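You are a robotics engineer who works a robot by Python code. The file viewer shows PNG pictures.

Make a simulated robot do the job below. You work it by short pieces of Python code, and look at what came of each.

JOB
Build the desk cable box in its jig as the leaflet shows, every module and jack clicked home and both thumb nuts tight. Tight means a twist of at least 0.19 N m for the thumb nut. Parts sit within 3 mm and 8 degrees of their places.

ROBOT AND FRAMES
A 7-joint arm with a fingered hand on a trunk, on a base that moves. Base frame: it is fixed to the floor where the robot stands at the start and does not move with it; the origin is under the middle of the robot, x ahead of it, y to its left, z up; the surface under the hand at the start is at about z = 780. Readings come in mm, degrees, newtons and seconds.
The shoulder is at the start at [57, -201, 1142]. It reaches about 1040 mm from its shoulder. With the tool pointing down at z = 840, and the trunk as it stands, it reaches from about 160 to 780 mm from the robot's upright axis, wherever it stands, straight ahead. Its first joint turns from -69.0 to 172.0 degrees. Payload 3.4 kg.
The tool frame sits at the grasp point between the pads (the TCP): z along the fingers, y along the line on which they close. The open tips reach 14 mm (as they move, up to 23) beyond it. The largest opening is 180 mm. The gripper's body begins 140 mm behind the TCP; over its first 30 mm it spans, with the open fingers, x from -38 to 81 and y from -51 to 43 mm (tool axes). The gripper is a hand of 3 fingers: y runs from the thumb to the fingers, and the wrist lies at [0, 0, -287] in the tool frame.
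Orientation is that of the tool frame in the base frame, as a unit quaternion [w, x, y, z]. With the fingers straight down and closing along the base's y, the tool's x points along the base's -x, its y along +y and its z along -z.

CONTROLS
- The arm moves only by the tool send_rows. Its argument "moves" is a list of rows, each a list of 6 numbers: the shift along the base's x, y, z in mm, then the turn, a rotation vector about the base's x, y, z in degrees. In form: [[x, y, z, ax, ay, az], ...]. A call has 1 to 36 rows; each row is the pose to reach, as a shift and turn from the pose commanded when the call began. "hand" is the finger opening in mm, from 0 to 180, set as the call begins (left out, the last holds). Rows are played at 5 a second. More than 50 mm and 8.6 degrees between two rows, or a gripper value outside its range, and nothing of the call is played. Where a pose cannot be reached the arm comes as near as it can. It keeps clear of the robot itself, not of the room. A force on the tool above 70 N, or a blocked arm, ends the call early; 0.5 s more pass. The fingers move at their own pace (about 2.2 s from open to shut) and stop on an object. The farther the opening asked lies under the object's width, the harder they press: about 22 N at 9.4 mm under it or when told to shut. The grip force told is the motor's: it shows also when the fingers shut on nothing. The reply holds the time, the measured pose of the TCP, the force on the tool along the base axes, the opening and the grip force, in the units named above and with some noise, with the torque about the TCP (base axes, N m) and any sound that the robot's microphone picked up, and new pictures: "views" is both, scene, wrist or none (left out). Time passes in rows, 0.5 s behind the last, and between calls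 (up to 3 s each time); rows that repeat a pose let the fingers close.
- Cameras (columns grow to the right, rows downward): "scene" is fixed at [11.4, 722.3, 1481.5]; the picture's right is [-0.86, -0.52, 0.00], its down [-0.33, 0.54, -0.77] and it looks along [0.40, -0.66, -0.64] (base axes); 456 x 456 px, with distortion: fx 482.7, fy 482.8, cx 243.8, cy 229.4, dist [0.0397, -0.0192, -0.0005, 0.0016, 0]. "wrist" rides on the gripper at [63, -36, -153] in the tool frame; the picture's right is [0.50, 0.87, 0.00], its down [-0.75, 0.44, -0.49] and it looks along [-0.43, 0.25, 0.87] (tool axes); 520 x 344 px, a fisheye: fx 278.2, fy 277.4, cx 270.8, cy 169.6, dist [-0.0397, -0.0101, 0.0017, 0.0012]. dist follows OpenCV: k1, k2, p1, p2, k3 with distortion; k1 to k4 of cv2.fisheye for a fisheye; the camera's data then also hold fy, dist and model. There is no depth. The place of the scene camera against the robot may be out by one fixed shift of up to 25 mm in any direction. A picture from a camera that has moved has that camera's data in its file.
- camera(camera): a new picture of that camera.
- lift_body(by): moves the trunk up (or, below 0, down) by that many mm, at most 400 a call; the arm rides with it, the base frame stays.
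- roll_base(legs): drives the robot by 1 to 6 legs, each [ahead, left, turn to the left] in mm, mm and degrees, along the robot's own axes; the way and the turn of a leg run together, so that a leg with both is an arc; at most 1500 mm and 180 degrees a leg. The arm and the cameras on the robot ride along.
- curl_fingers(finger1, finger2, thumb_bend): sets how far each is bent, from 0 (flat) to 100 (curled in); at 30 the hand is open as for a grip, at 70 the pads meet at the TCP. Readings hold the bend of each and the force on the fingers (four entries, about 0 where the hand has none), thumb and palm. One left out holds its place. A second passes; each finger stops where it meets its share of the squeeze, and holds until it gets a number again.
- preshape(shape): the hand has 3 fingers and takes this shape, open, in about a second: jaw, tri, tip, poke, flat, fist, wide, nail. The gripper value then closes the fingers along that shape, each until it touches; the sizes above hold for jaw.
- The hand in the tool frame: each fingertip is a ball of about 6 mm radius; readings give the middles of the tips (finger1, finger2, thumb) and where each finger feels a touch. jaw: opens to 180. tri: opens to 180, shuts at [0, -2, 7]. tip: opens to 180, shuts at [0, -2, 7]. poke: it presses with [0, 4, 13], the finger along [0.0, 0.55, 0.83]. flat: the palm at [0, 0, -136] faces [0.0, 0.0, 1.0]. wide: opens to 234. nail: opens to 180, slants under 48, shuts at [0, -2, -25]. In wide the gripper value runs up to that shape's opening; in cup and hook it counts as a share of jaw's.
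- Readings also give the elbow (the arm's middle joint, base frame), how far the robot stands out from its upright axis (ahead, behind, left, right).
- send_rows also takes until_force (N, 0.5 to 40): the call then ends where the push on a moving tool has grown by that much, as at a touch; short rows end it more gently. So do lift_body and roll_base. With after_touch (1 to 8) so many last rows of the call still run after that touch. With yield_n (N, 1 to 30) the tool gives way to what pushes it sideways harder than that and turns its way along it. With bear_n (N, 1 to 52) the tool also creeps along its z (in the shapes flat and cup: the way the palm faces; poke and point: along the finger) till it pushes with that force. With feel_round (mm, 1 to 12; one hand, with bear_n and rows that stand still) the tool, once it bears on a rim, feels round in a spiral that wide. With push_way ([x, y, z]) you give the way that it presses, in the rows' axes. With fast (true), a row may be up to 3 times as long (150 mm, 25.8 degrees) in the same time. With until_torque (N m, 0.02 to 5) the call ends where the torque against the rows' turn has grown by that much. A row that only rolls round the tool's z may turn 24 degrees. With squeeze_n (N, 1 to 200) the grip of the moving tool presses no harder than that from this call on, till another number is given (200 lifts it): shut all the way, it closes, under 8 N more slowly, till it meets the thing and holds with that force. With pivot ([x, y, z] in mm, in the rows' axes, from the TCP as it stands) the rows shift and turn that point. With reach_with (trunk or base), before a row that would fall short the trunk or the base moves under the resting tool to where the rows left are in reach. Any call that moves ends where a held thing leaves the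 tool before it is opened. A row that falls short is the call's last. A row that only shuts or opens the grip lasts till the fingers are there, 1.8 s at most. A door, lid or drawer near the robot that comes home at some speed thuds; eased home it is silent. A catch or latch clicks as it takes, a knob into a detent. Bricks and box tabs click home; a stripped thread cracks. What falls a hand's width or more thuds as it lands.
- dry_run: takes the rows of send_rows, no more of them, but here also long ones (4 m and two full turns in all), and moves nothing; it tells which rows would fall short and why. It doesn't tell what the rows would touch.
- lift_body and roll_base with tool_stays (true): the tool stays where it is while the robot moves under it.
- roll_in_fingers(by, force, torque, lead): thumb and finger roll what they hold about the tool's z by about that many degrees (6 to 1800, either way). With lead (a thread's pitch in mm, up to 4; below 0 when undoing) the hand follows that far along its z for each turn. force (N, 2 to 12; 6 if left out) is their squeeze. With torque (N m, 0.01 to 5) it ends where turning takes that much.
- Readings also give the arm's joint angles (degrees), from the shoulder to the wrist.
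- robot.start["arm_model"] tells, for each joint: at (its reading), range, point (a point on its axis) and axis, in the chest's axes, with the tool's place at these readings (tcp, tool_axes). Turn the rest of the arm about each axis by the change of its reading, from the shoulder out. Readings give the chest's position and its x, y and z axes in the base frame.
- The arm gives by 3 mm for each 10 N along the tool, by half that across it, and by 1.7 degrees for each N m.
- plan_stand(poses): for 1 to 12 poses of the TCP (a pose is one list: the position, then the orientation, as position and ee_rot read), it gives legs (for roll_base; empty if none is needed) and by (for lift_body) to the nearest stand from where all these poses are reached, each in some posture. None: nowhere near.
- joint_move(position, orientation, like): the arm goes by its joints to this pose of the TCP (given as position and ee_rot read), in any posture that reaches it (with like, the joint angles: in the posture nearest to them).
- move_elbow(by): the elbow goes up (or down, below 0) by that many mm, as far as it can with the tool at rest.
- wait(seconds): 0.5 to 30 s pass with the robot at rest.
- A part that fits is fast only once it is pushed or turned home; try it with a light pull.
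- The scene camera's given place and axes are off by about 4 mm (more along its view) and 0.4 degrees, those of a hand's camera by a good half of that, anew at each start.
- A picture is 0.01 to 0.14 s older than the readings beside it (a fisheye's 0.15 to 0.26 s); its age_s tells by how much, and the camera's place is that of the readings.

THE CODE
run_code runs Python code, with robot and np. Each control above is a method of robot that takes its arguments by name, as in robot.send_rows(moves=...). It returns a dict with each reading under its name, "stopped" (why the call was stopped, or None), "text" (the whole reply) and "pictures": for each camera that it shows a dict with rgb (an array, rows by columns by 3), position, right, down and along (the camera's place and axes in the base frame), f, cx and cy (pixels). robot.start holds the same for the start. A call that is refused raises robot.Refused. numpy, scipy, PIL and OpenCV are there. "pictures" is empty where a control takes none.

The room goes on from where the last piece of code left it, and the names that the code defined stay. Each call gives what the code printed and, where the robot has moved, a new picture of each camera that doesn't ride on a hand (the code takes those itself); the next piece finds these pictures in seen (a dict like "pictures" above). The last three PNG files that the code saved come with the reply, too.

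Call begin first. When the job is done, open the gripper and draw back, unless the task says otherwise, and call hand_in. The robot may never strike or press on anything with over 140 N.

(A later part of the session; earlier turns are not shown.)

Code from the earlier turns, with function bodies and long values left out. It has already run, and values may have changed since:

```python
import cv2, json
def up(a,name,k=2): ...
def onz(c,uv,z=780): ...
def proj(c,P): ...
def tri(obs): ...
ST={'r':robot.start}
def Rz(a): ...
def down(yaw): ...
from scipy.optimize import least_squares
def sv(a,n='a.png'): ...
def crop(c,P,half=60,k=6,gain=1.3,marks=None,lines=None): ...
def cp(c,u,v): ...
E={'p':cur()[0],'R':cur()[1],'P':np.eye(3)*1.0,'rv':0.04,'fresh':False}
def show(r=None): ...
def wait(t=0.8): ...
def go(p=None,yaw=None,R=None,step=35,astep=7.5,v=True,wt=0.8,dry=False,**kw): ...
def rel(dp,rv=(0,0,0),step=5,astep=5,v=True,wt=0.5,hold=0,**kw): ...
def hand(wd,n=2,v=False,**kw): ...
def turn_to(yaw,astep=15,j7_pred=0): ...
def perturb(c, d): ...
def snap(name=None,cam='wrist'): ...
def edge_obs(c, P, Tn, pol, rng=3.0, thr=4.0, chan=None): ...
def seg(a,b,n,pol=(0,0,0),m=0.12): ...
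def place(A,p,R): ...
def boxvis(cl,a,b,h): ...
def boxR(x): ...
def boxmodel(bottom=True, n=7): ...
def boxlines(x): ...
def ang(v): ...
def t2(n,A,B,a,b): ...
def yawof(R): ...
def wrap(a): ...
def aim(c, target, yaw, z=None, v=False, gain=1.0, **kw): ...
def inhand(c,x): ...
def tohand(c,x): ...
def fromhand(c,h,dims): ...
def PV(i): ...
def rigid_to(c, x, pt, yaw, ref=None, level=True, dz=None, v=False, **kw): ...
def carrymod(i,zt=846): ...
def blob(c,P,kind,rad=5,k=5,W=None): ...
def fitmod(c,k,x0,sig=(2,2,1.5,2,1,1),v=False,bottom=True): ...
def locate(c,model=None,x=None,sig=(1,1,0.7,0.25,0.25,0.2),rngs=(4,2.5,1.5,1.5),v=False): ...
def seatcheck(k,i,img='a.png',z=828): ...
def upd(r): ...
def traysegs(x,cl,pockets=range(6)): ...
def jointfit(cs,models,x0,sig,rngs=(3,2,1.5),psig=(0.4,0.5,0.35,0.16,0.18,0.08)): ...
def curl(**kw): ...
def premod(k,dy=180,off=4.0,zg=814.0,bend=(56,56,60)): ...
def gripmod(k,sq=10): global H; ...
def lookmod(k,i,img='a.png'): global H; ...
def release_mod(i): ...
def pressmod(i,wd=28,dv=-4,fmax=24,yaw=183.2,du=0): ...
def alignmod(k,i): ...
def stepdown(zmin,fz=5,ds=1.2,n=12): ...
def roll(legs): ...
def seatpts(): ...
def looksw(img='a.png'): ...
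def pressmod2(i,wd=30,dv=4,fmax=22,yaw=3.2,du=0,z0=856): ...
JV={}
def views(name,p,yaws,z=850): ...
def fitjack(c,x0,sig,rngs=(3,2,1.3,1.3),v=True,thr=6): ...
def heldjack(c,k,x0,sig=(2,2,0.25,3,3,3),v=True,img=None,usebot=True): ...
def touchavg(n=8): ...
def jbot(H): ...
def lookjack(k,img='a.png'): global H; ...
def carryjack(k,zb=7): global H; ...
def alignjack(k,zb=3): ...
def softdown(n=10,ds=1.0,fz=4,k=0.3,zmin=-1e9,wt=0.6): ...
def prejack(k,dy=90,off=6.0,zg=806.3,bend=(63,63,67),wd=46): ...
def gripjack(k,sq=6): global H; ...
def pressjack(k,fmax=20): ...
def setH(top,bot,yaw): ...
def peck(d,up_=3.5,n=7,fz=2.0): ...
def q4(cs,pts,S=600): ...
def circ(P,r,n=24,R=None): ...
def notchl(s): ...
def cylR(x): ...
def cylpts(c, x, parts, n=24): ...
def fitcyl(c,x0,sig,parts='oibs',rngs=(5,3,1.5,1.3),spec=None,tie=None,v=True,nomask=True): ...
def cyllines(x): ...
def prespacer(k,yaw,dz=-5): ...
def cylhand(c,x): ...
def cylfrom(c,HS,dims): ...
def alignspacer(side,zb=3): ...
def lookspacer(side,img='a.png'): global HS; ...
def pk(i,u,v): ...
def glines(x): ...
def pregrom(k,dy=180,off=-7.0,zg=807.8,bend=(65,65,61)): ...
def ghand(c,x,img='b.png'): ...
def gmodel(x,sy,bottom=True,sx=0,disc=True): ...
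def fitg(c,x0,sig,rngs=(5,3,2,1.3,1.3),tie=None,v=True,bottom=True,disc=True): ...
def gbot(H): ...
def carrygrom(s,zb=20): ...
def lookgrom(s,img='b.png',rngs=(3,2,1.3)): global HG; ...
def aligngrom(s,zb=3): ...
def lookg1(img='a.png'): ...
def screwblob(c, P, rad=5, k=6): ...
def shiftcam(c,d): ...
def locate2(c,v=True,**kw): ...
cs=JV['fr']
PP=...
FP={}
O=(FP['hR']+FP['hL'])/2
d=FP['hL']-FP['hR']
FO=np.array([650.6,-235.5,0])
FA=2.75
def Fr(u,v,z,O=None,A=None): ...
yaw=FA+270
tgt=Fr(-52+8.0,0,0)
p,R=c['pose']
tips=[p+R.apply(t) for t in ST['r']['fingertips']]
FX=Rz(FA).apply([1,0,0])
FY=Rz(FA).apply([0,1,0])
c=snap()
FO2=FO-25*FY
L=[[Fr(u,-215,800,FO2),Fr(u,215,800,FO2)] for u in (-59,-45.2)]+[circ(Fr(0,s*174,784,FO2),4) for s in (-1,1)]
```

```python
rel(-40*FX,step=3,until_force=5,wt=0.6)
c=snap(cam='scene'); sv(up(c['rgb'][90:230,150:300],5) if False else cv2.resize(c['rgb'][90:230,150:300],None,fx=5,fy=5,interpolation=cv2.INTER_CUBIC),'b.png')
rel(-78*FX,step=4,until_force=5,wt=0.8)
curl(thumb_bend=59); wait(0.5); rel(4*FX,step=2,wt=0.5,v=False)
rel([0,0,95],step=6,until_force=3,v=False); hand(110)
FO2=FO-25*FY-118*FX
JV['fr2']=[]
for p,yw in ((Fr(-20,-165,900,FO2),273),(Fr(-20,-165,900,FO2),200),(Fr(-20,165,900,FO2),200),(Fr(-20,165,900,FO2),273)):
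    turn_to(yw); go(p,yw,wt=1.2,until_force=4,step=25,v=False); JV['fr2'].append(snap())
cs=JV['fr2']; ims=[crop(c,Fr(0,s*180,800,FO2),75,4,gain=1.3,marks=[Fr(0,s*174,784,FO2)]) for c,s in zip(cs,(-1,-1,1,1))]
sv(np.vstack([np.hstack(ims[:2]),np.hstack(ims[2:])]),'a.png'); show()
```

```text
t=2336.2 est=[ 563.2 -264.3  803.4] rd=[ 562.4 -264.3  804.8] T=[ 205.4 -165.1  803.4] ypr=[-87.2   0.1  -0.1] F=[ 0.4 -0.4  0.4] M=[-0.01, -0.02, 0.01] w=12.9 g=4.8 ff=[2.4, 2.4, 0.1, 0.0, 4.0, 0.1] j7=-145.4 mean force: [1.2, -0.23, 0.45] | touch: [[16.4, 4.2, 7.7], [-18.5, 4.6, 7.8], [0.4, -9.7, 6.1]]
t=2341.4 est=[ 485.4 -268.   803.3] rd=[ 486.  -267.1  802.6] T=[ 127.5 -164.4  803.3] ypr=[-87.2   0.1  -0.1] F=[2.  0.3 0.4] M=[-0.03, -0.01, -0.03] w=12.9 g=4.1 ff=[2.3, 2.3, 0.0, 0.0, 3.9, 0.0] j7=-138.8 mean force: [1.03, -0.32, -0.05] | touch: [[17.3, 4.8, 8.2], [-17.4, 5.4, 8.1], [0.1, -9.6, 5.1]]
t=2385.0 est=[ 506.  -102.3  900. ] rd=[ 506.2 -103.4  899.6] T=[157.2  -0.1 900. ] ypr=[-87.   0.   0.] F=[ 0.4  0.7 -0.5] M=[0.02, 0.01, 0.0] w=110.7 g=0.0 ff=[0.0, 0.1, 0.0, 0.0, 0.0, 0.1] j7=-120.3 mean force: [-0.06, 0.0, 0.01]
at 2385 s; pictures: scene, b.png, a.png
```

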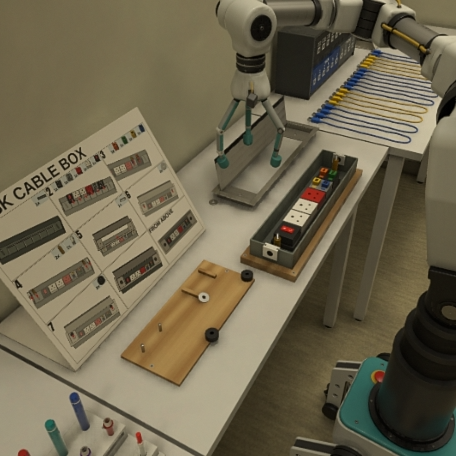

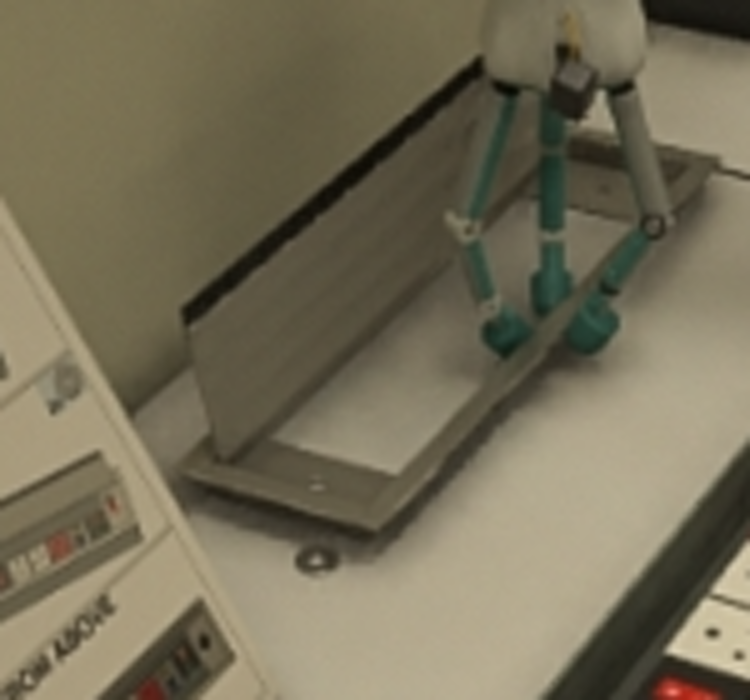

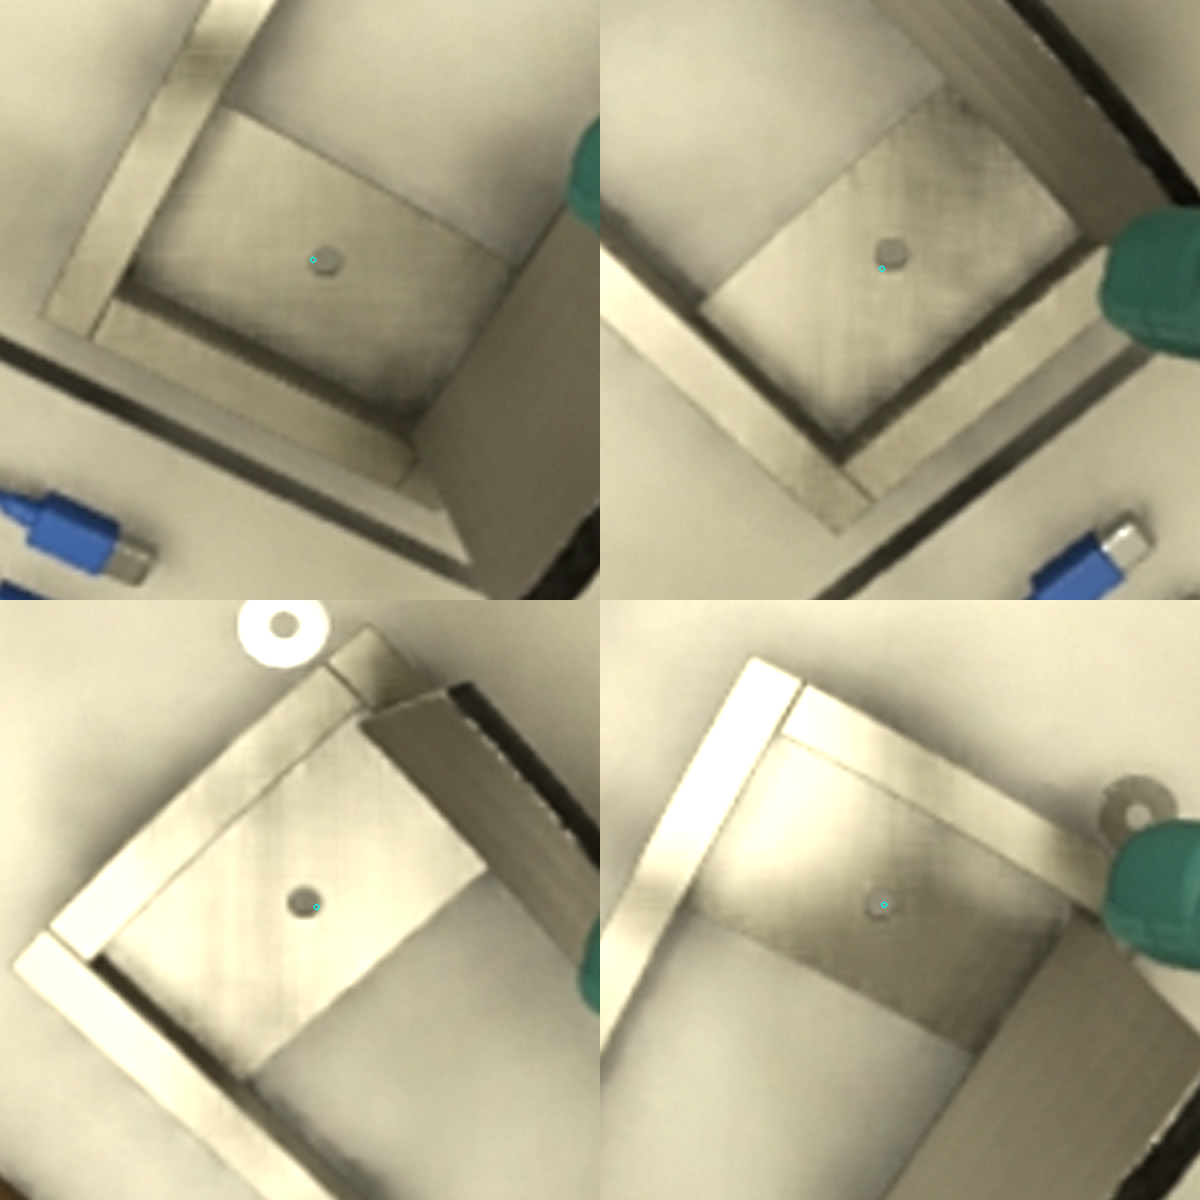

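```python
hR=np.mean([onz(*cp(cs[0],325,262),z=784),onz(*cp(cs[1],291,255),z=784)],0); hL=np.mean([onz(*cp(cs[2],304,302),z=784),onz(*cp(cs[3],279,305),z=784)],0)
O=(hR+hL)/2; d=hL-hR; FA2=np.degrees(np.arctan2(d[1],d[0]))-90; FO2=np.r_[O[:2],0]; print(FO2,FA2,np.linalg.norm(d))
# frame model, origin: centre of the bottom plane; x: pose(6)+dims
# dims: uo,ui,vo,vi,hf,hs,rh,vs, lid bottom u,z, plate top u,z, brush top u,z, lid half length
FD=np.array([59,45.2,215.3,201.7,18.7,2.5,4.0,150,42,15.5,52.4,92,55.7,101,200.])
def fmodel(x,cl,parts='fhl'):
    uo,ui,vo,vi,hf,hs,rh,vs,lu,lz,pu,pz,bu,bz,lv=x[6:21]; A=[]
    if 'f' in parts:
        A+=[seg((-uo,-vo,hf),(-uo,vo,hf),24,(0,0,0),0.02),seg((-ui,-vi,hf),(-ui,vi,hf),24,(0,0,0),0.02)]
        for s in (-1,1): A+=[seg((-uo,s*vo,hf),(35,s*vo,hf),7,(0,0,0),0.05),seg((-ui,s*vi,hf),(35,s*vi,hf),7,(0,0,0),0.08)]
    if 'h' in parts:
        an=np.linspace(0,2*np.pi,12,endpoint=False); d=np.stack([np.cos(an),np.sin(an),0*an],1); t=np.stack([-np.sin(an),np.cos(an),0*an],1)
        for s in (-1,1): A+=[np.hstack([d*rh+[0,s*174.2,hs],t,0*d]),seg((-35,s*vs,hs),(30,s*vs,hs),6,(0,0,0),0.05)]
    if 'l' in parts:
        A+=[seg((lu,-lv,lz),(lu,lv,lz),20,(0,0,0),0.03),seg((pu,-lv,pz),(pu,lv,pz),20,(0,0,-1),0.03)]
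        for s in (-1,1): A+=[seg((lu,s*lv,lz),(pu,s*lv,pz),6,(0,0,0),0.15)]
    return np.vstack(A)
def flines(x):
    uo,ui,vo,vi,hf,hs,rh,vs,lu,lz,pu,pz,bu,bz,lv=x[6:21]
    rc=lambda a,b,z:[(a,b,z),(-a,b,z),(-a,-b,z),(a,-b,z),(a,b,z)]
    Ls=[rc(uo,vo,hf),rc(ui,vi,hf),[(lu,lv,lz),(pu,lv,pz),(pu,-lv,pz),(lu,-lv,lz),(lu,lv,lz)],[(bu,lv,bz),(bu,-lv,bz)]]+[circ((0,s*174.2,hs),rh) for s in (-1,1)]+[[(-ui,s*vs,hs),(ui,s*vs,hs)] for s in (-1,1)]
    return [boxR(x).apply(np.array(l,float))+x[:3] for l in Ls]
def jointframe(cs,x0,fr,rngs=(5,3,2,1.3),sigc=(1,1,1,0.2,0.2,0.2)):
    x=x0.copy(); D=np.zeros((len(cs),6)); fr=np.array(fr); sigc=np.array(sigc)
    for rg in rngs:
        ob=[edge_obs(perturb(c,d),*place(fmodel(x,None),x[:3],boxR(x)),rng=rg,thr=4) for c,d in zip(cs,D)]
        def f(z):
            y=x.copy(); y[fr]=z[:len(fr)]; DD=z[len(fr):].reshape(-1,6); P=place(fmodel(y,None),y[:3],boxR(y))[0]
            e=np.concatenate([np.sum((proj(perturb(c,d),P)-o[0])*o[1],1)[o[2]] for c,d,o in zip(cs,DD,ob)]); s_=max(0.4,rg/3)
            return np.r_[0.4*(DD/sigc).ravel(),0.15*(y-x0)[fr],np.sign(e)*s_*np.sqrt(np.log1p((e/s_)**2))]
        o=least_squares(f,np.r_[x[fr],D.ravel()]); x[fr]=o.x[:len(fr)]; D=o.x[len(fr):].reshape(-1,6)
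    print(np.round(x,2).tolist(),'res',np.abs(o.fun[D.size+len(fr):]).mean().round(2),[int(b[2].sum()) for b in ob]); print(D.round(1))
    return x,D
fr=[0,1,3]+[6,7,8,9,10,12,13,14,15,16,17,20]
xa,Da=jointframe(JV['fr'],np.r_[FO[:2],781.5,2.6,0,0,FD],fr)
xb,Db=jointframe(JV['fr2'],np.r_[FO2[:2],781.5,FA2,0,0,xa[6:]],[0,1,3])
ims=[crop(perturb(c,d),Fr(0,s*180,800,FO2),75,4,gain=1.2,lines=flines(xb)) for c,d,s in zip(cs,Db,(-1,-1,1,1))]
sv(np.vstack([np.hstack(ims[:2]),np.hstack(ims[2:])]),'a.png')
go([470,-150,930],v=False); hand(50)
for b in (60,66,70,73,76,80,85):
    curl(finger1=58,finger2=58,thumb_bend=b); wait(0.5); print(b,ST['r']['fingertips'][2],ST['r']['finger forces'])
hand(50)
```

```text
[ 535.1 -265.     0. ] 3.536842723616388 348.079447413376
[650.51, -235.77, 781.5, 2.64, 0.0, 0.0, 58.57, 45.76, 216.11, 202.78, 18.67, 2.5, 4.1, 150.52, 39.67, 17.95, 53.1, 91.11, 55.7, 101.0, 200.36] res 0.2 [59, 137, 145, 127, 122, 110, 98, 86, 63]
[[-0.2  0.9  0.   0.1  0.1  0. ]
 [ 0.6 -0.2 -1.8  0.1  0.1 -0.1]
 [ 0.3  0.6 -0.8 -0.  -0.  -0. ]
 [ 0.2 -1.2  0.3 -0.   0.  -0. ]
 [-1.  -0.6  0.4 -0.1 -0.1  0.1]
 [ 0.5  0.2 -0.2 -0.2  0.   0.1]
 [-0.3  0.1 -1.4 -0.1  0.2 -0. ]
 [-0.1 -0.5 -0.1 -0.1 -0.   0. ]
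 [-0.   0.6 -1.2  0.   0.  -0. ]]
[535.42, -264.79, 781.5, 3.61, 0.0, 0.0, 58.57, 45.76, 216.11, 202.78, 18.67, 2.5, 4.1, 150.52, 39.67, 17.95, 53.1, 91.11, 55.7, 101.0, 200.36] res 0.25 [71, 65, 116, 159]
[[ 0.5  0.   0.2 -0.1 -0.  -0.1]
 [-0.4 -0.  -0.3  0.  -0.1 -0. ]
 [ 0.  -1.5  0.   0.  -0.2 -0. ]
 [-0.2  1.5 -0.9  0.1 -0.1  0.1]]
60 [0.1, -29.1, 6.3] [0.0, 0.0, 0.0, 0.0, 0.0, 0.1]
66 [0.7, -16.5, 7.0] [0.0, 0.0, 0.0, 0.0, 0.0, 0.0]
70 [-0.2, -7.1, 6.8] [0.0, 0.0, 0.1, 0.0, 0.0, 0.0]
73 [-0.2, 0.7, 4.9] [0.0, 0.0, 0.1, 0.0, 0.0, 0.0]
76 [-0.4, 8.2, 1.1] [0.1, 0.0, 0.0, 0.1, 0.0, 0.1]
80 [-0.2, 16.9, -4.2] [0.0, 0.0, 0.1, 0.0, 0.0, 0.0]
85 [0.4, 28.1, -10.8] [0.0, 0.0, 0.0, 0.1, 0.1, 0.0]
at 2399 s; pictures: scene, a.png
```

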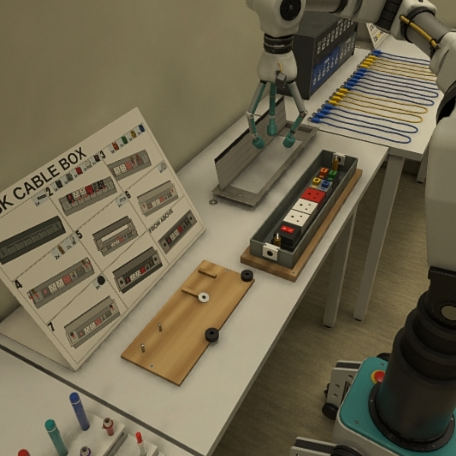

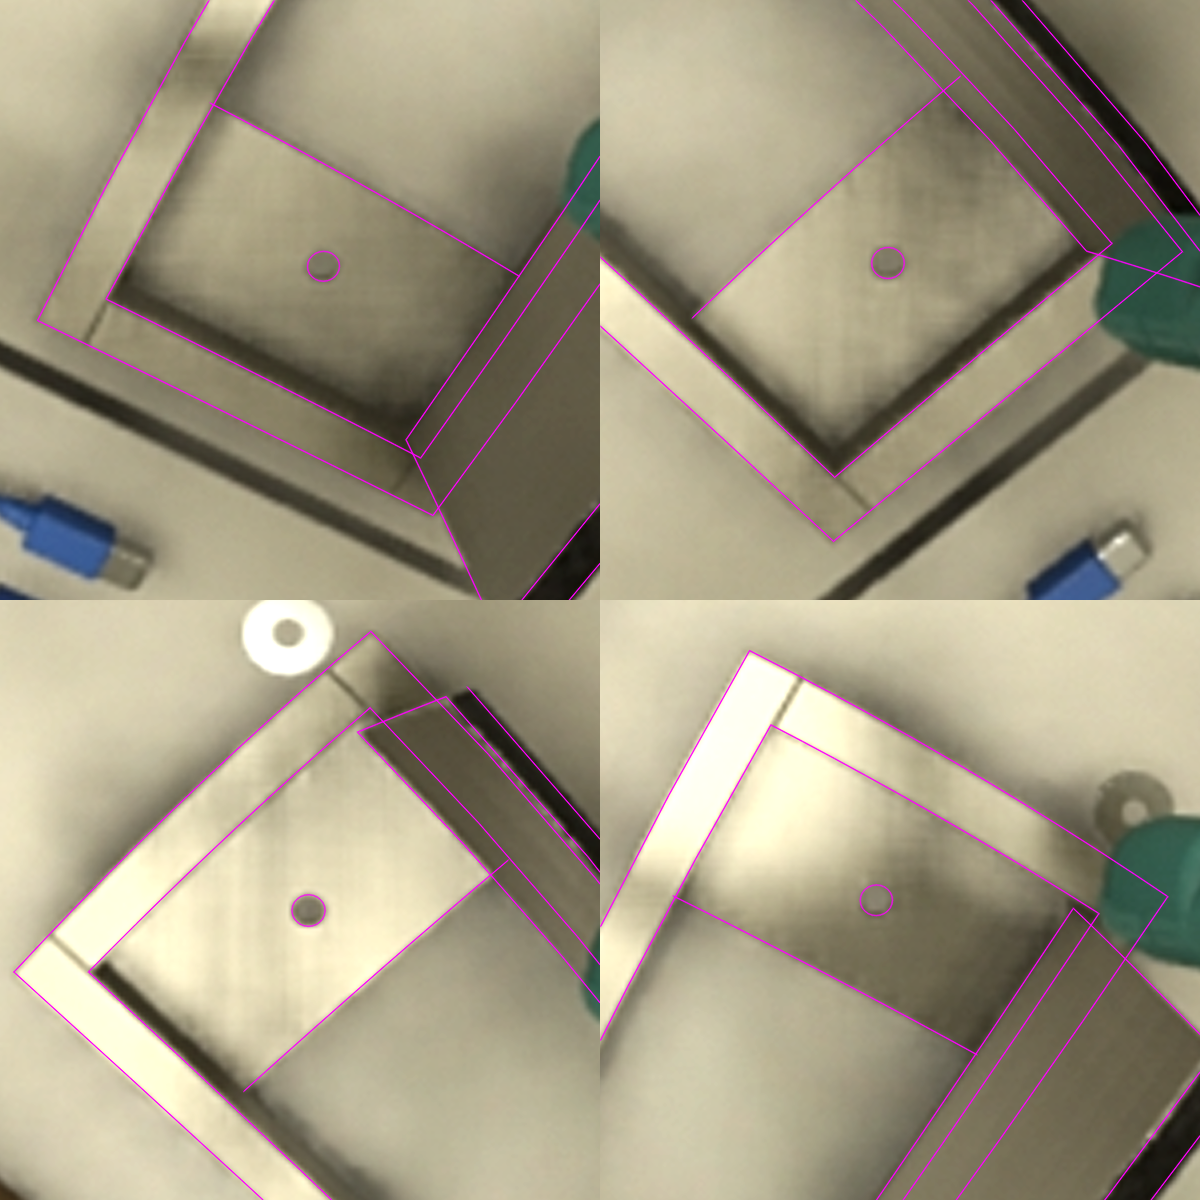

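```python
XF=xb.copy(); FO2=np.r_[XF[:2],0]; FA2=XF[3]; FX=Rz(FA2).apply([1,0,0]); FY=Rz(FA2).apply([0,1,0])
yaw=FA2+270
hand(70,squeeze_n=18); curl(finger1=53,finger2=53,thumb_bend=65); wait(0.8); print(np.mean([wait(0.5)['fingertips'] for i in range(3)],0))
go(Fr(50,0,915,FO2,FA2),yaw,wt=1.2)
def fitf(c,x0,sig,parts='fhl',rngs=(5,3,2,1.3),v=True):
    x=np.array(x0,float); x0=x.copy(); sig=np.array(sig,float)
    for rg in rngs:
        A=fmodel(x,None,parts); ob=edge_obs(c,*place(A,x[:3],boxR(x)),rng=rg,thr=4)
        def f(z):
            e=np.sum((proj(c,place(A,z[:3],boxR(z))[0])-ob[0])*ob[1],1)[ob[2]]; s_=max(0.4,rg/3)
            return np.r_[0.5*(z-x0[:6])/sig,np.sign(e)*s_*np.sqrt(np.log1p((e/s_)**2))]
        o=least_squares(f,x[:6]); x[:6]=o.x
    if v: print('f',np.round(x[:6],2).tolist(),'n',ob[2].sum(),'res',np.round(np.abs(o.fun[6:]).mean(),2))
    return x
def full(c,lines=None,marks=None,k=2.5,gain=1.2):
    im=np.clip(cv2.resize(c['rgb'],None,fx=k,fy=k,interpolation=cv2.INTER_CUBIC)*float(gain),0,255).astype(np.uint8)
    for L in (lines or []):
        L=np.array(L,float); pts=np.concatenate([np.linspace(L[i],L[i+1],30 if len(L)<8 else 2) for i in range(len(L)-1)])
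        q=(proj(c,pts)+0.5)*k-0.5; cv2.polylines(im,[np.round(q*16).astype(np.int32)],False,(255,0,255),1,cv2.LINE_AA,4)
    for m in (marks if marks is not None else []):
        q=(proj(c,m)[0]+0.5)*k-0.5; cv2.circle(im,tuple(np.round(q*16).astype(int).tolist()),40,(0,255,255),1,cv2.LINE_AA,4)
    return im
c=snap(); x=fitf(c,XF,(2,2,0.5,0.3,0.1,0.1)); sv(full(c,flines(x)),'a.png')
p,R=c['pose']; print('TCP in frame',boxR(x).inv().apply(p-x[:3]))
```

```text
[[ 38.5  21.8   7.1]
 [-39.2  21.9   7.6]
 [  0.1 -18.    7.2]]
t=2406.1 est=[ 585.3 -261.9  914.5] rd=[ 585.3 -263.4  911.2] T=[ 227.6 -163.8  914.5] ypr=[-86.4  -0.   -0. ] F=[-0.6  0.4  0. ] M=[0.03, -0.01, -0.02] w=40.0 g=0.1 ff=[0.0, 0.1, 0.0, 0.0, 0.0, 0.1] j7=-148.4 mean force: [-0.17, 0.04, -0.25]
f [534.31, -265.38, 782.48, 3.57, 0.13, -0.03] n 79 res 0.22
TCP in frame [ 49.    0.1 130.7]
at 2406 s; pictures: scene, a.png
```

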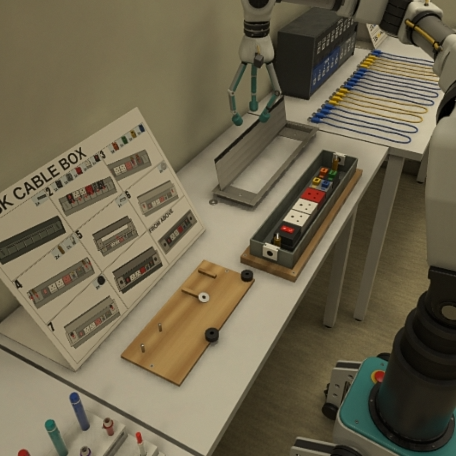

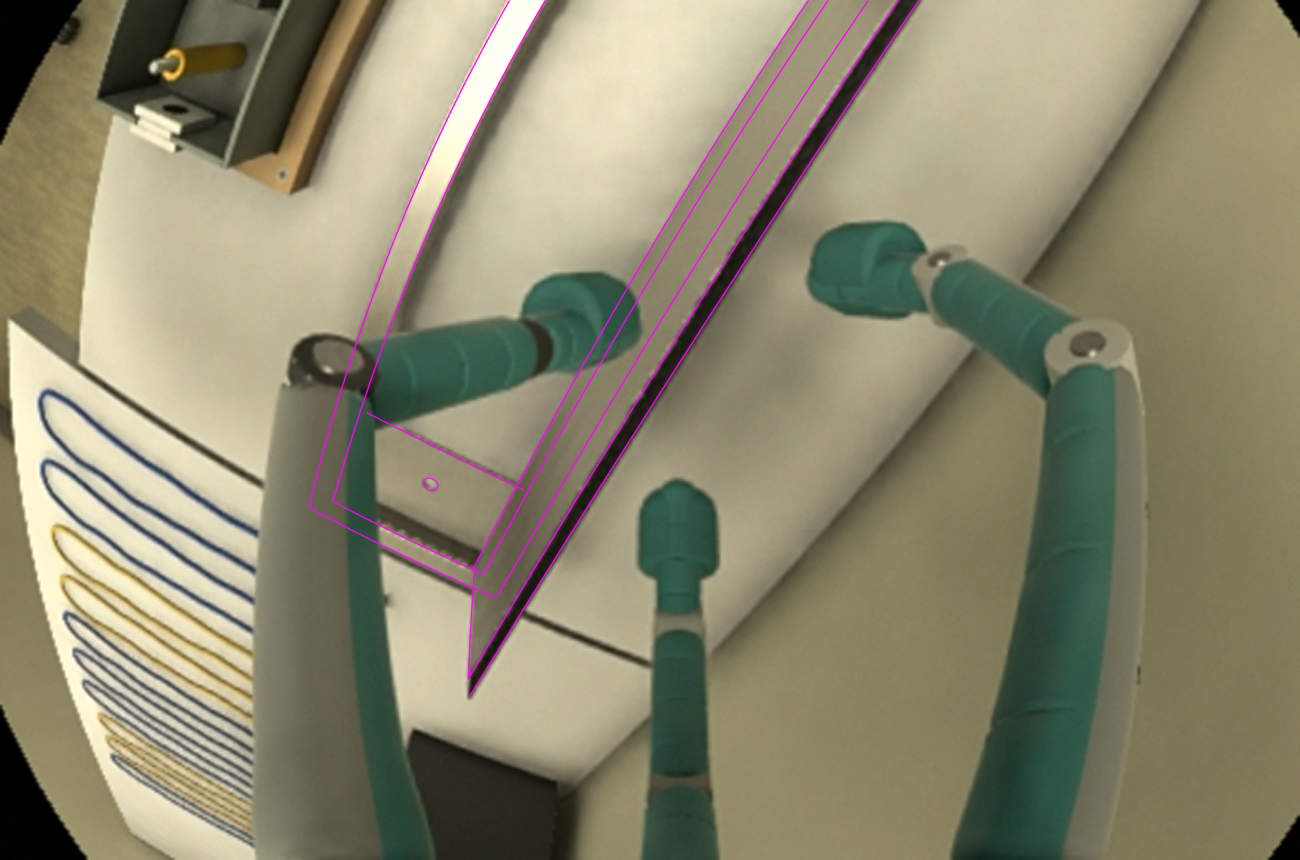

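```python
rel([0,0,857-E['p'][2]],step=3,until_force=2,wt=0.8)
rel(-8*FX,step=1.5,until_force=1.5,wt=0.8,v=False)
def fh(c,x):
    p,R=c['pose']; Rf=boxR(x); print('TCP in frame',Rf.inv().apply(p-x[:3]),'hand rel. (rotvec about u,v,z)',(Rf.inv()*R*down(270).inv()).as_rotvec(degrees=True).round(2))
for j in range(5):
    c=snap(); x=fitf(c,XF,(2,2,0.5,0.3,0.1,0.1),v=False); fh(c,x); r=ST['r']; print(r['finger forces'],r.get('touch'),r['mean force'])
    u=boxR(x).inv().apply(c['pose'][0]-x[:3])[0]
    if u<37 or max(r['finger forces'])>0.4: break
    rel(-min(2,u-36.3)*FX,step=1,wt=0.8,v=False)
sv(full(c,flines(x)),'a.png')
```

```text
t=2411.4 est=[ 585.2 -261.9  857.1] rd=[ 584.5 -261.9  858.1] T=[ 227.5 -163.8  857.1] ypr=[-86.4  -0.   -0. ] F=[ 0.2 -0.2 -0.8] M=[-0.01, 0.01, 0.0] w=40.0 g=0.1 ff=[0.1, 0.1, 0.0, 0.0, 0.1, 0.0] j7=-148.2 mean force: [0.01, -0.13, 0.13]
TCP in frame [42.6  1.3 76. ] hand rel. (rotvec about u,v,z) [-0.1  0.1  0.2]
[0.0, 0.0, 0.0, 0.0, 0.0, 0.0] None [-0.27, 0.23, 0.15]
TCP in frame [40.6  0.7 75. ] hand rel. (rotvec about u,v,z) [-0.2  0.2  0.1]
[0.1, 0.0, 0.0, 0.1, 0.0, 0.0] None [-0.11, 0.02, -0.21]
TCP in frame [38.2  1.2 74.8] hand rel. (rotvec about u,v,z) [-0.1  0.1  0.1]
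[0.0, 0.1, 0.0, 0.0, 0.0, 0.0] None [0.29, -0.08, 0.15]
TCP in frame [36.4 -1.5 75.5] hand rel. (rotvec about u,v,z) [-0.2  0.1  0.1]
[0.0, 0.0, 0.1, 0.1, 0.0, 0.0] None [-0.2, -0.25, 0.12]
at 2418 s; pictures: scene, a.png
```

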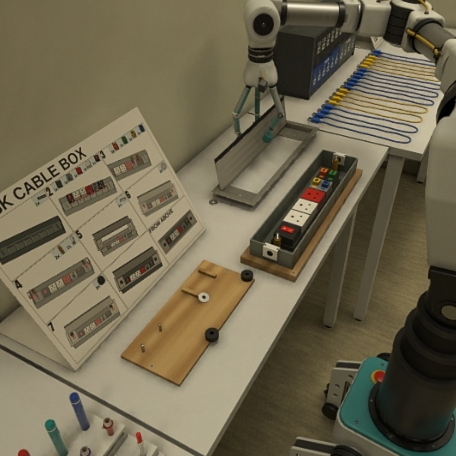

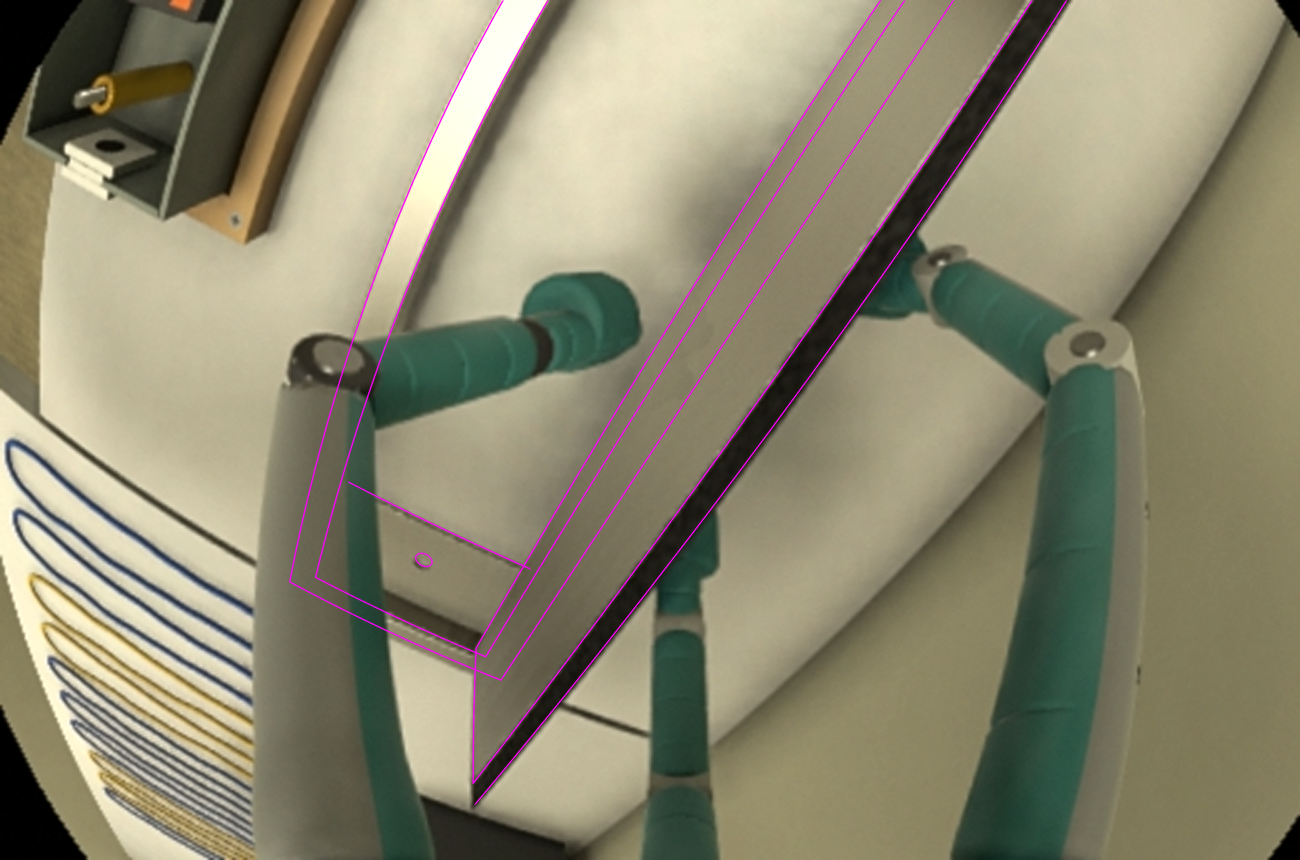

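```python
for b in (73,75.5,77,79):
    curl(thumb_bend=b); r=wait(0.6); print(b,r['fingertips'],r['finger forces'],r.get('touch'),r['mean force'],r['torque'] if 'torque' in r else '')
    c=snap(); x=fitf(c,x,(2,2,2,0.5,2,1)); fh(c,x)
sv(full(c,flines(x)),'a.png'); print(r.keys())
```

```text
73 [[38.5, 21.8, 7.1], [-39.2, 21.9, 7.6], [0.6, 0.7, 4.3]] [0.0, 0.0, 0.0, 0.0, 0.0, 0.0] None [0.05, -0.01, 0.08] [0.0, 0.02, -0.02]
f [535.59, -265.34, 782.42, 3.5, 0.12, -0.51] n 67 res 0.18
TCP in frame [36.4 -0.7 75.3] hand rel. (rotvec about u,v,z) [0.3 0.1 0.3]
75.5 [[38.5, 21.8, 7.1], [-39.2, 21.9, 7.6], [-0.2, 4.2, 1.9]] [0.0, 0.1, 0.1, 0.0, 0.0, 0.1] None [-0.03, 0.16, -0.04] [0.04, -0.02, -0.03]
f [535.62, -265.6, 782.45, 3.51, 0.11, -0.49] n 61 res 0.17
TCP in frame [36.4 -0.4 75.3] hand rel. (rotvec about u,v,z) [0.2 0.1 0.2]
77 [[39.9, 20.2, 6.8], [-38.8, 20.7, 7.1], [-0.5, 7.6, -1.5]] [1.2, 1.0, 0.0, 0.0, 1.2, 0.0] [[40.1, 15.4, 5.6], [-38.9, 14.4, 6.7], [0.5, 12.8, 0.7]] [0.75, 0.15, 0.07] [0.02, -0.03, 0.02]
f [535.18, -264.26, 782.2, 3.85, 0.08, -0.32] n 65 res 0.17
TCP in frame [36.  -0.3 76. ] hand rel. (rotvec about u,v,z) [ 0.2  0.1 -0.1]
79 [[38.4, 19.4, 7.5], [-39.4, 18.7, 6.7], [0.4, 10.2, -2.0]] [4.9, 4.5, 0.1, 0.0, 9.2, 0.0] [[38.5, 16.0, 6.9], [-38.6, 15.0, 6.6], [0.1, 13.8, 0.2]] [0.57, -1.24, 0.79] [-0.03, -0.08, -0.07]
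f [535.04, -262.67, 783.59, 2.98, 0.15, -0.38] n 66 res 0.23
TCP in frame [35.6 -1.  76.6] hand rel. (rotvec about u,v,z) [ 0.4 -0.2  0.6]
dict_keys(['stopped', 'text', 'time_s', 'position', 'ee_rot', 'force', 'mean force', 'torque', 'gripper_width', 'grasp_force', 'shape', 'bend', 'finger forces', 'fingertips', 'touch', 'joint angles', 'elbow', 'trunk travel left (down, up)', 'robot x, y, heading', 'stands out', 'chest position', 'chest axes', 'pictures'])
at 2426 s; pictures: scene, a.png
```

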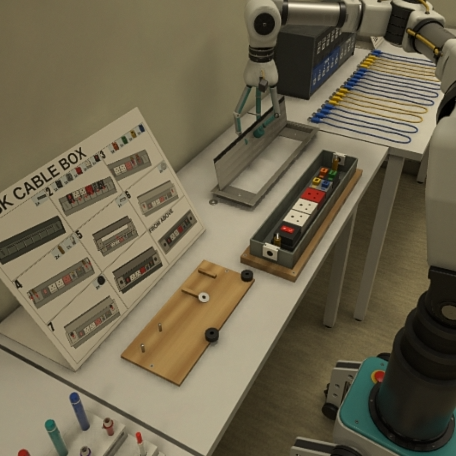

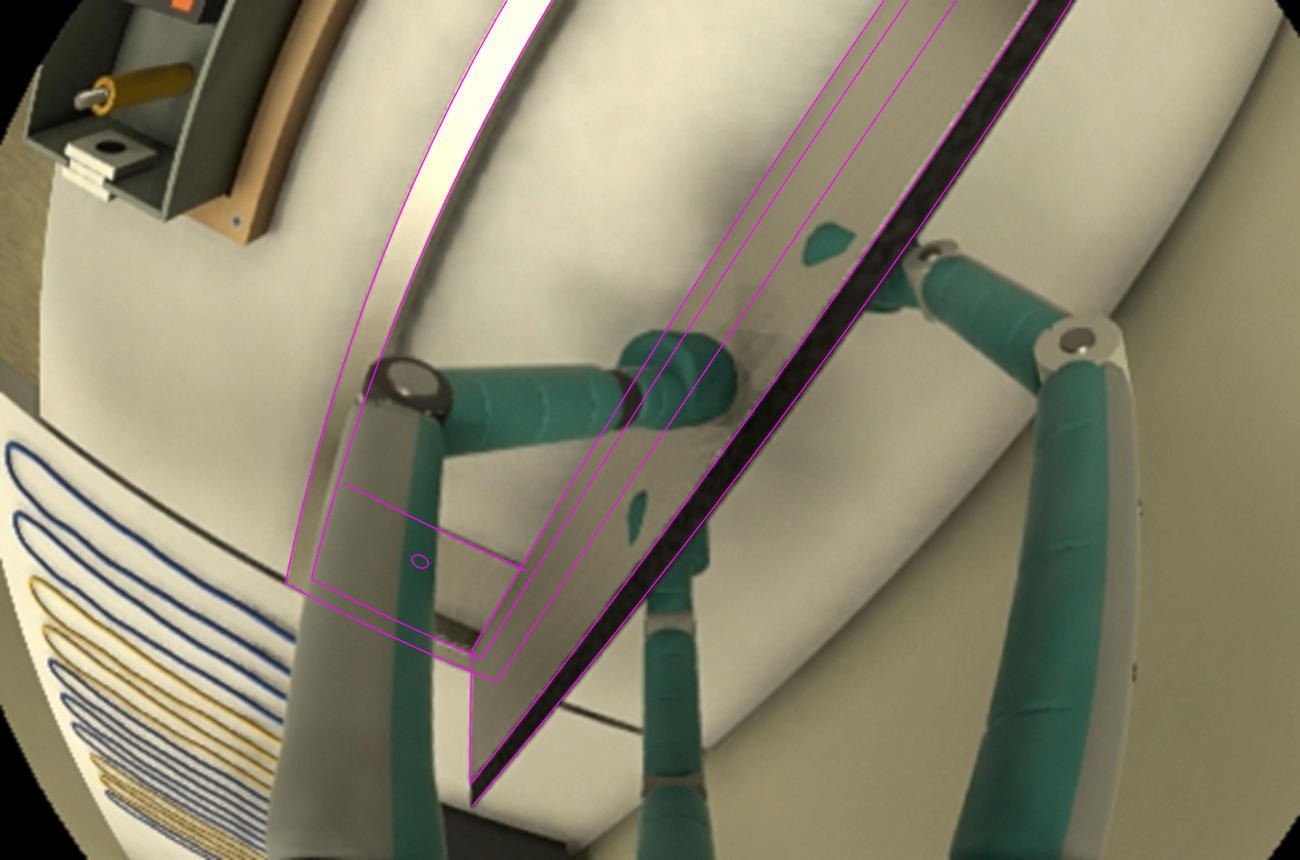

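```python
HF=tohand(c,x)
def lookf(sig=(2,2,2,1,2,2),rngs=(8,5,3,2,1.3),parts='fhl',loc=False):
    global HF
    c=snap()
    if loc: c=locate2(c)
    x=fitf(c,fromhand(c,HF,XF[6:]),sig,parts=parts,rngs=rngs); HF=tohand(c,x); fh(c,x); return c,x
for j in range(4):
    rel([0,0,3],step=1.5,wt=1.0,v=False); r=ST['r']; print(r['fingertips'],r['finger forces'],r['mean force'],r['torque'])
    c,x=lookf()
sv(full(c,flines(x)),'a.png')
```

```text
[[39.6, 18.8, 7.7], [-39.4, 18.7, 6.7], [-0.6, 10.5, 0.2]] [4.6, 4.0, 0.0, 0.1, 8.0, 0.1] [-0.21, -0.27, -3.27] [-0.01, 0.01, 0.01]
f [534.25, -263.23, 782.07, 3.07, 0.23, -0.57] n 66 res 0.2
TCP in frame [36.4 -1.3 78. ] hand rel. (rotvec about u,v,z) [ 0.4 -0.1  0.6]
[[39.6, 18.8, 7.7], [-39.4, 18.7, 6.7], [-0.2, 9.3, 0.3]] [4.4, 4.0, 0.1, 0.1, 8.0, 0.0] [0.05, 0.12, -3.76] [-0.02, 0.05, -0.04]
f [538.4, -263.45, 784.27, 3.12, -1.81, -0.42] n 63 res 0.18
TCP in frame [36.8 -1.6 78.6] hand rel. (rotvec about u,v,z) [0.4 1.8 0.5]
[[39.6, 18.8, 7.7], [-39.4, 18.7, 6.7], [-0.2, 9.3, 0.3]] [4.3, 4.2, 0.0, 0.0, 8.2, 0.0] [-0.24, 0.31, -3.92] [-0.02, 0.01, 0.06]
f [538.15, -263.44, 786.51, 3.46, -3.48, -0.33] n 69 res 0.2
TCP in frame [37.  -1.7 79.5] hand rel. (rotvec about u,v,z) [0.4 3.6 0.2]
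[[39.6, 18.8, 7.7], [-39.4, 18.7, 6.7], [-0.2, 9.3, 0.3]] [4.3, 4.4, 0.0, 0.0, 8.4, 0.0] [0.14, -0.31, -3.84] [0.02, 0.0, 0.01]
f [541.9, -263.2, 787.28, 3.7, -5.56, -0.23] n 72 res 0.21
TCP in frame [37.3 -0.9 80.2] hand rel. (rotvec about u,v,z) [0.2 5.7 0. ]
at 2434 s; pictures: scene, a.png
```

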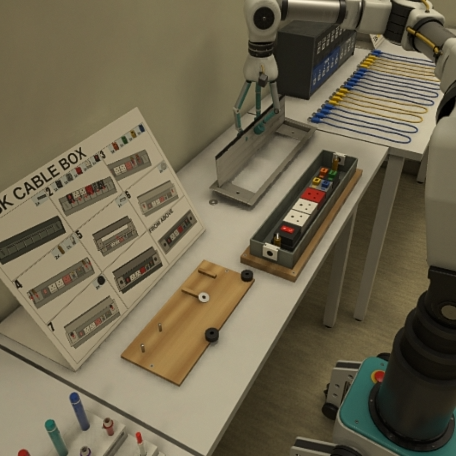

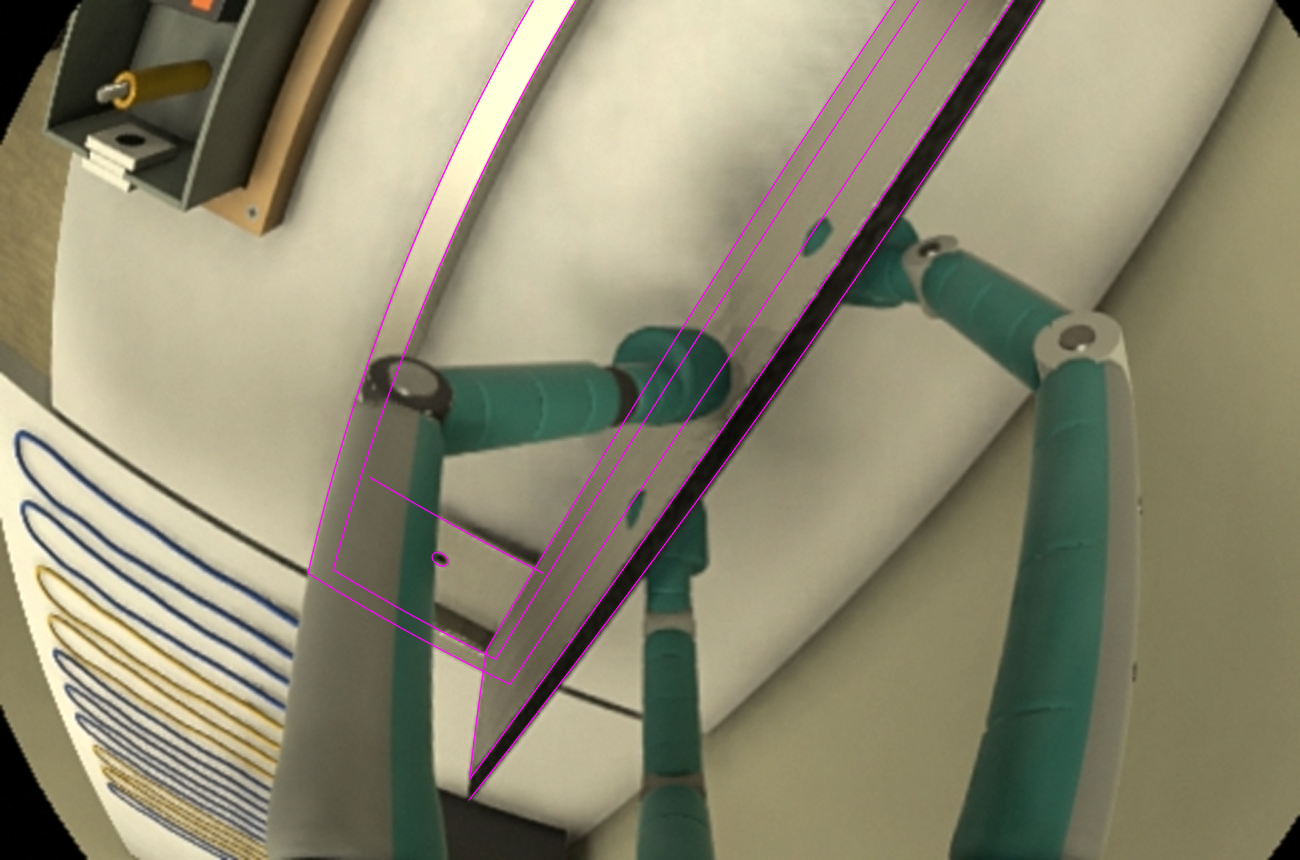

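```python
rel([0,0,-11.5],step=1.5,wt=1.0); c,x=lookf()
curl(thumb_bend=70); wait(0.6); rel(3*FX,step=1.5,wt=0.6,v=False)
rel([0,0,-16],step=2,until_force=2,wt=0.8); 
c=snap(); x0=x.copy(); x0[2]=781.5; x0[4:6]=0; x=fitf(c,x0,(3,3,1,1,0.1,0.1),rngs=(8,5,3,2,1.3)); fh(c,x)
for j in range(5):
    u=boxR(x).inv().apply(c['pose'][0]-x[:3])[0]; r=ST['r']
    if u<33.7 or max(r['finger forces'])>0.4: break
    rel(-min(2,u-33)*FX,step=1,wt=0.8,v=False); c=snap(); x=fitf(c,x,(2,2,1,0.5,0.1,0.1),v=False); fh(c,x); print(ST['r']['finger forces'],ST['r'].get('touch'),ST['r']['mean force'])
for b in (76,78,80,81.5):
    curl(thumb_bend=b); r=wait(0.6); print(b,r['fingertips'],r['finger forces'],r.get('touch'),r['mean force'],r['torque'])
    c=snap(); x=fitf(c,x,(2,2,2,0.5,2,1)); fh(c,x)
    if r['finger forces'][4]>12: break
HF=tohand(c,x); sv(full(c,flines(x)),'a.png')
```

```text
t=2436.5 est=[ 571.4 -262.5  857.9] rd=[ 571.1 -262.9  860.4] T=[ 213.7 -163.7  857.9] ypr=[-86.4  -0.   -0. ] F=[ 0.1  0.2 -1.9] M=[0.0, -0.04, 0.03] w=26.6 g=7.0 ff=[4.0, 3.8, 0.1, 0.0, 7.7, 0.0] j7=-146.8 mean force: [-0.07, 0.24, -1.72] | touch: [[39.9, 13.0, 7.9], [-38.9, 15.2, 6.3], [0.4, 12.6, 0.5]]
f [537.74, -261.37, 774.37, 2.42, -0.5, -3.4] n 46 res 0.29
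TCP in frame [34.2 -7.6 85.9] hand rel. (rotvec about u,v,z) [3.4 0.5 1.3]
t=2442.6 est=[ 574.4 -262.3  842.1] rd=[ 574.1 -261.7  844.1] T=[ 216.7 -163.7  842.1] ypr=[-86.3  -0.   -0.1] F=[ 0.2 -1.4  0.3] M=[-0.03, -0.02, 0.04] w=33.7 g=0.0 ff=[0.0, 0.0, 0.0, 0.0, 0.0, 0.2] j7=-147.0 mean force: [-0.13, 0.01, -0.09]
f [534.03, -264.53, 781.79, 3.64, 0.03, -0.09] n 61 res 0.19
TCP in frame [39.8  0.  61.4] hand rel. (rotvec about u,v,z) [0.1 0.2 0.1]
TCP in frame [38.   0.4 62.4] hand rel. (rotvec about u,v,z) [0.1 0.1 0.1]
[0.0, 0.1, 0.0, 0.0, 0.0, 0.1] None [-0.27, 0.15, -0.13]
TCP in frame [35.9  0.2 62.5] hand rel. (rotvec about u,v,z) [ 0.1 -0.   0.1]
[0.1, 0.1, 0.1, 0.0, 0.0, 0.0] None [-0.09, 0.36, -0.13]
TCP in frame [34.1 -0.2 62.1] hand rel. (rotvec about u,v,z) [ 0.2 -0.   0.1]
[0.0, 0.0, 0.1, 0.0, 0.0, 0.0] None [0.03, 0.01, 0.18]
TCP in frame [32.1 -1.2 61.6] hand rel. (rotvec about u,v,z) [0.2 0.1 0.1]
[0.2, 0.1, 0.1, 0.0, 0.0, 0.0] None [0.35, -0.25, 0.08]
76 [[38.9, 22.0, 6.7], [-37.9, 21.7, 6.7], [-0.3, 7.4, 0.7]] [0.2, 0.2, 0.0, 0.0, 0.0, 0.0] None [0.27, -0.16, -0.06] [-0.01, -0.02, -0.03]
f [534.0, -262.75, 782.3, 3.51, 0.06, -0.35] n 65 res 0.23
TCP in frame [32.2 -2.1 61.6] hand rel. (rotvec about u,v,z) [0.3 0.  0.1]
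78 [[38.8, 21.6, 9.0], [-39.3, 21.8, 8.7], [0.0, 12.7, -0.4]] [3.4, 3.8, 0.1, 0.0, 5.7, 0.0] [[39.3, 17.8, 7.7], [-38.4, 17.6, 6.8], [0.5, 15.8, 0.4]] [1.34, 0.28, 0.01] [-0.02, -0.03, 0.02]
f [535.34, -262.66, 782.71, 3.64, 0.03, -0.42] n 69 res 0.24
TCP in frame [30.8 -2.8 61.4] hand rel. (rotvec about u,v,z) [ 0.4 -0.   0.1]
80 [[38.9, 22.0, 8.4], [-39.4, 21.5, 8.4], [0.6, 12.7, -0.7]] [5.0, 5.1, 0.0, 0.1, 8.4, 0.0] [[39.1, 18.3, 7.1], [-38.6, 18.7, 7.8], [0.7, 17.0, -0.8]] [1.03, 0.16, 0.14] [-0.04, -0.1, 0.0]
f [538.25, -263.21, 783.25, 3.5, -0.06, -0.44] n 69 res 0.25
TCP in frame [28.9 -2.4 61.4] hand rel. (rotvec about u,v,z) [0.4 0.  0.2]
81.5 [[38.7, 23.0, 7.3], [-38.9, 22.9, 7.4], [0.2, 15.4, -4.0]] [5.1, 5.0, 0.0, 0.1, 10.2, 0.0] [[38.7, 18.7, 5.8], [-39.5, 18.9, 6.4], [-0.4, 17.8, -3.4]] [-0.59, 0.23, -0.19] [-0.04, -0.01, 0.0]
f [536.51, -263.79, 782.09, 3.56, 0.59, -0.4] n 59 res 0.18
TCP in frame [29.3 -1.6 60.4] hand rel. (rotvec about u,v,z) [ 0.3 -0.6  0.2]
at 2455 s; pictures: scene, a.png
```

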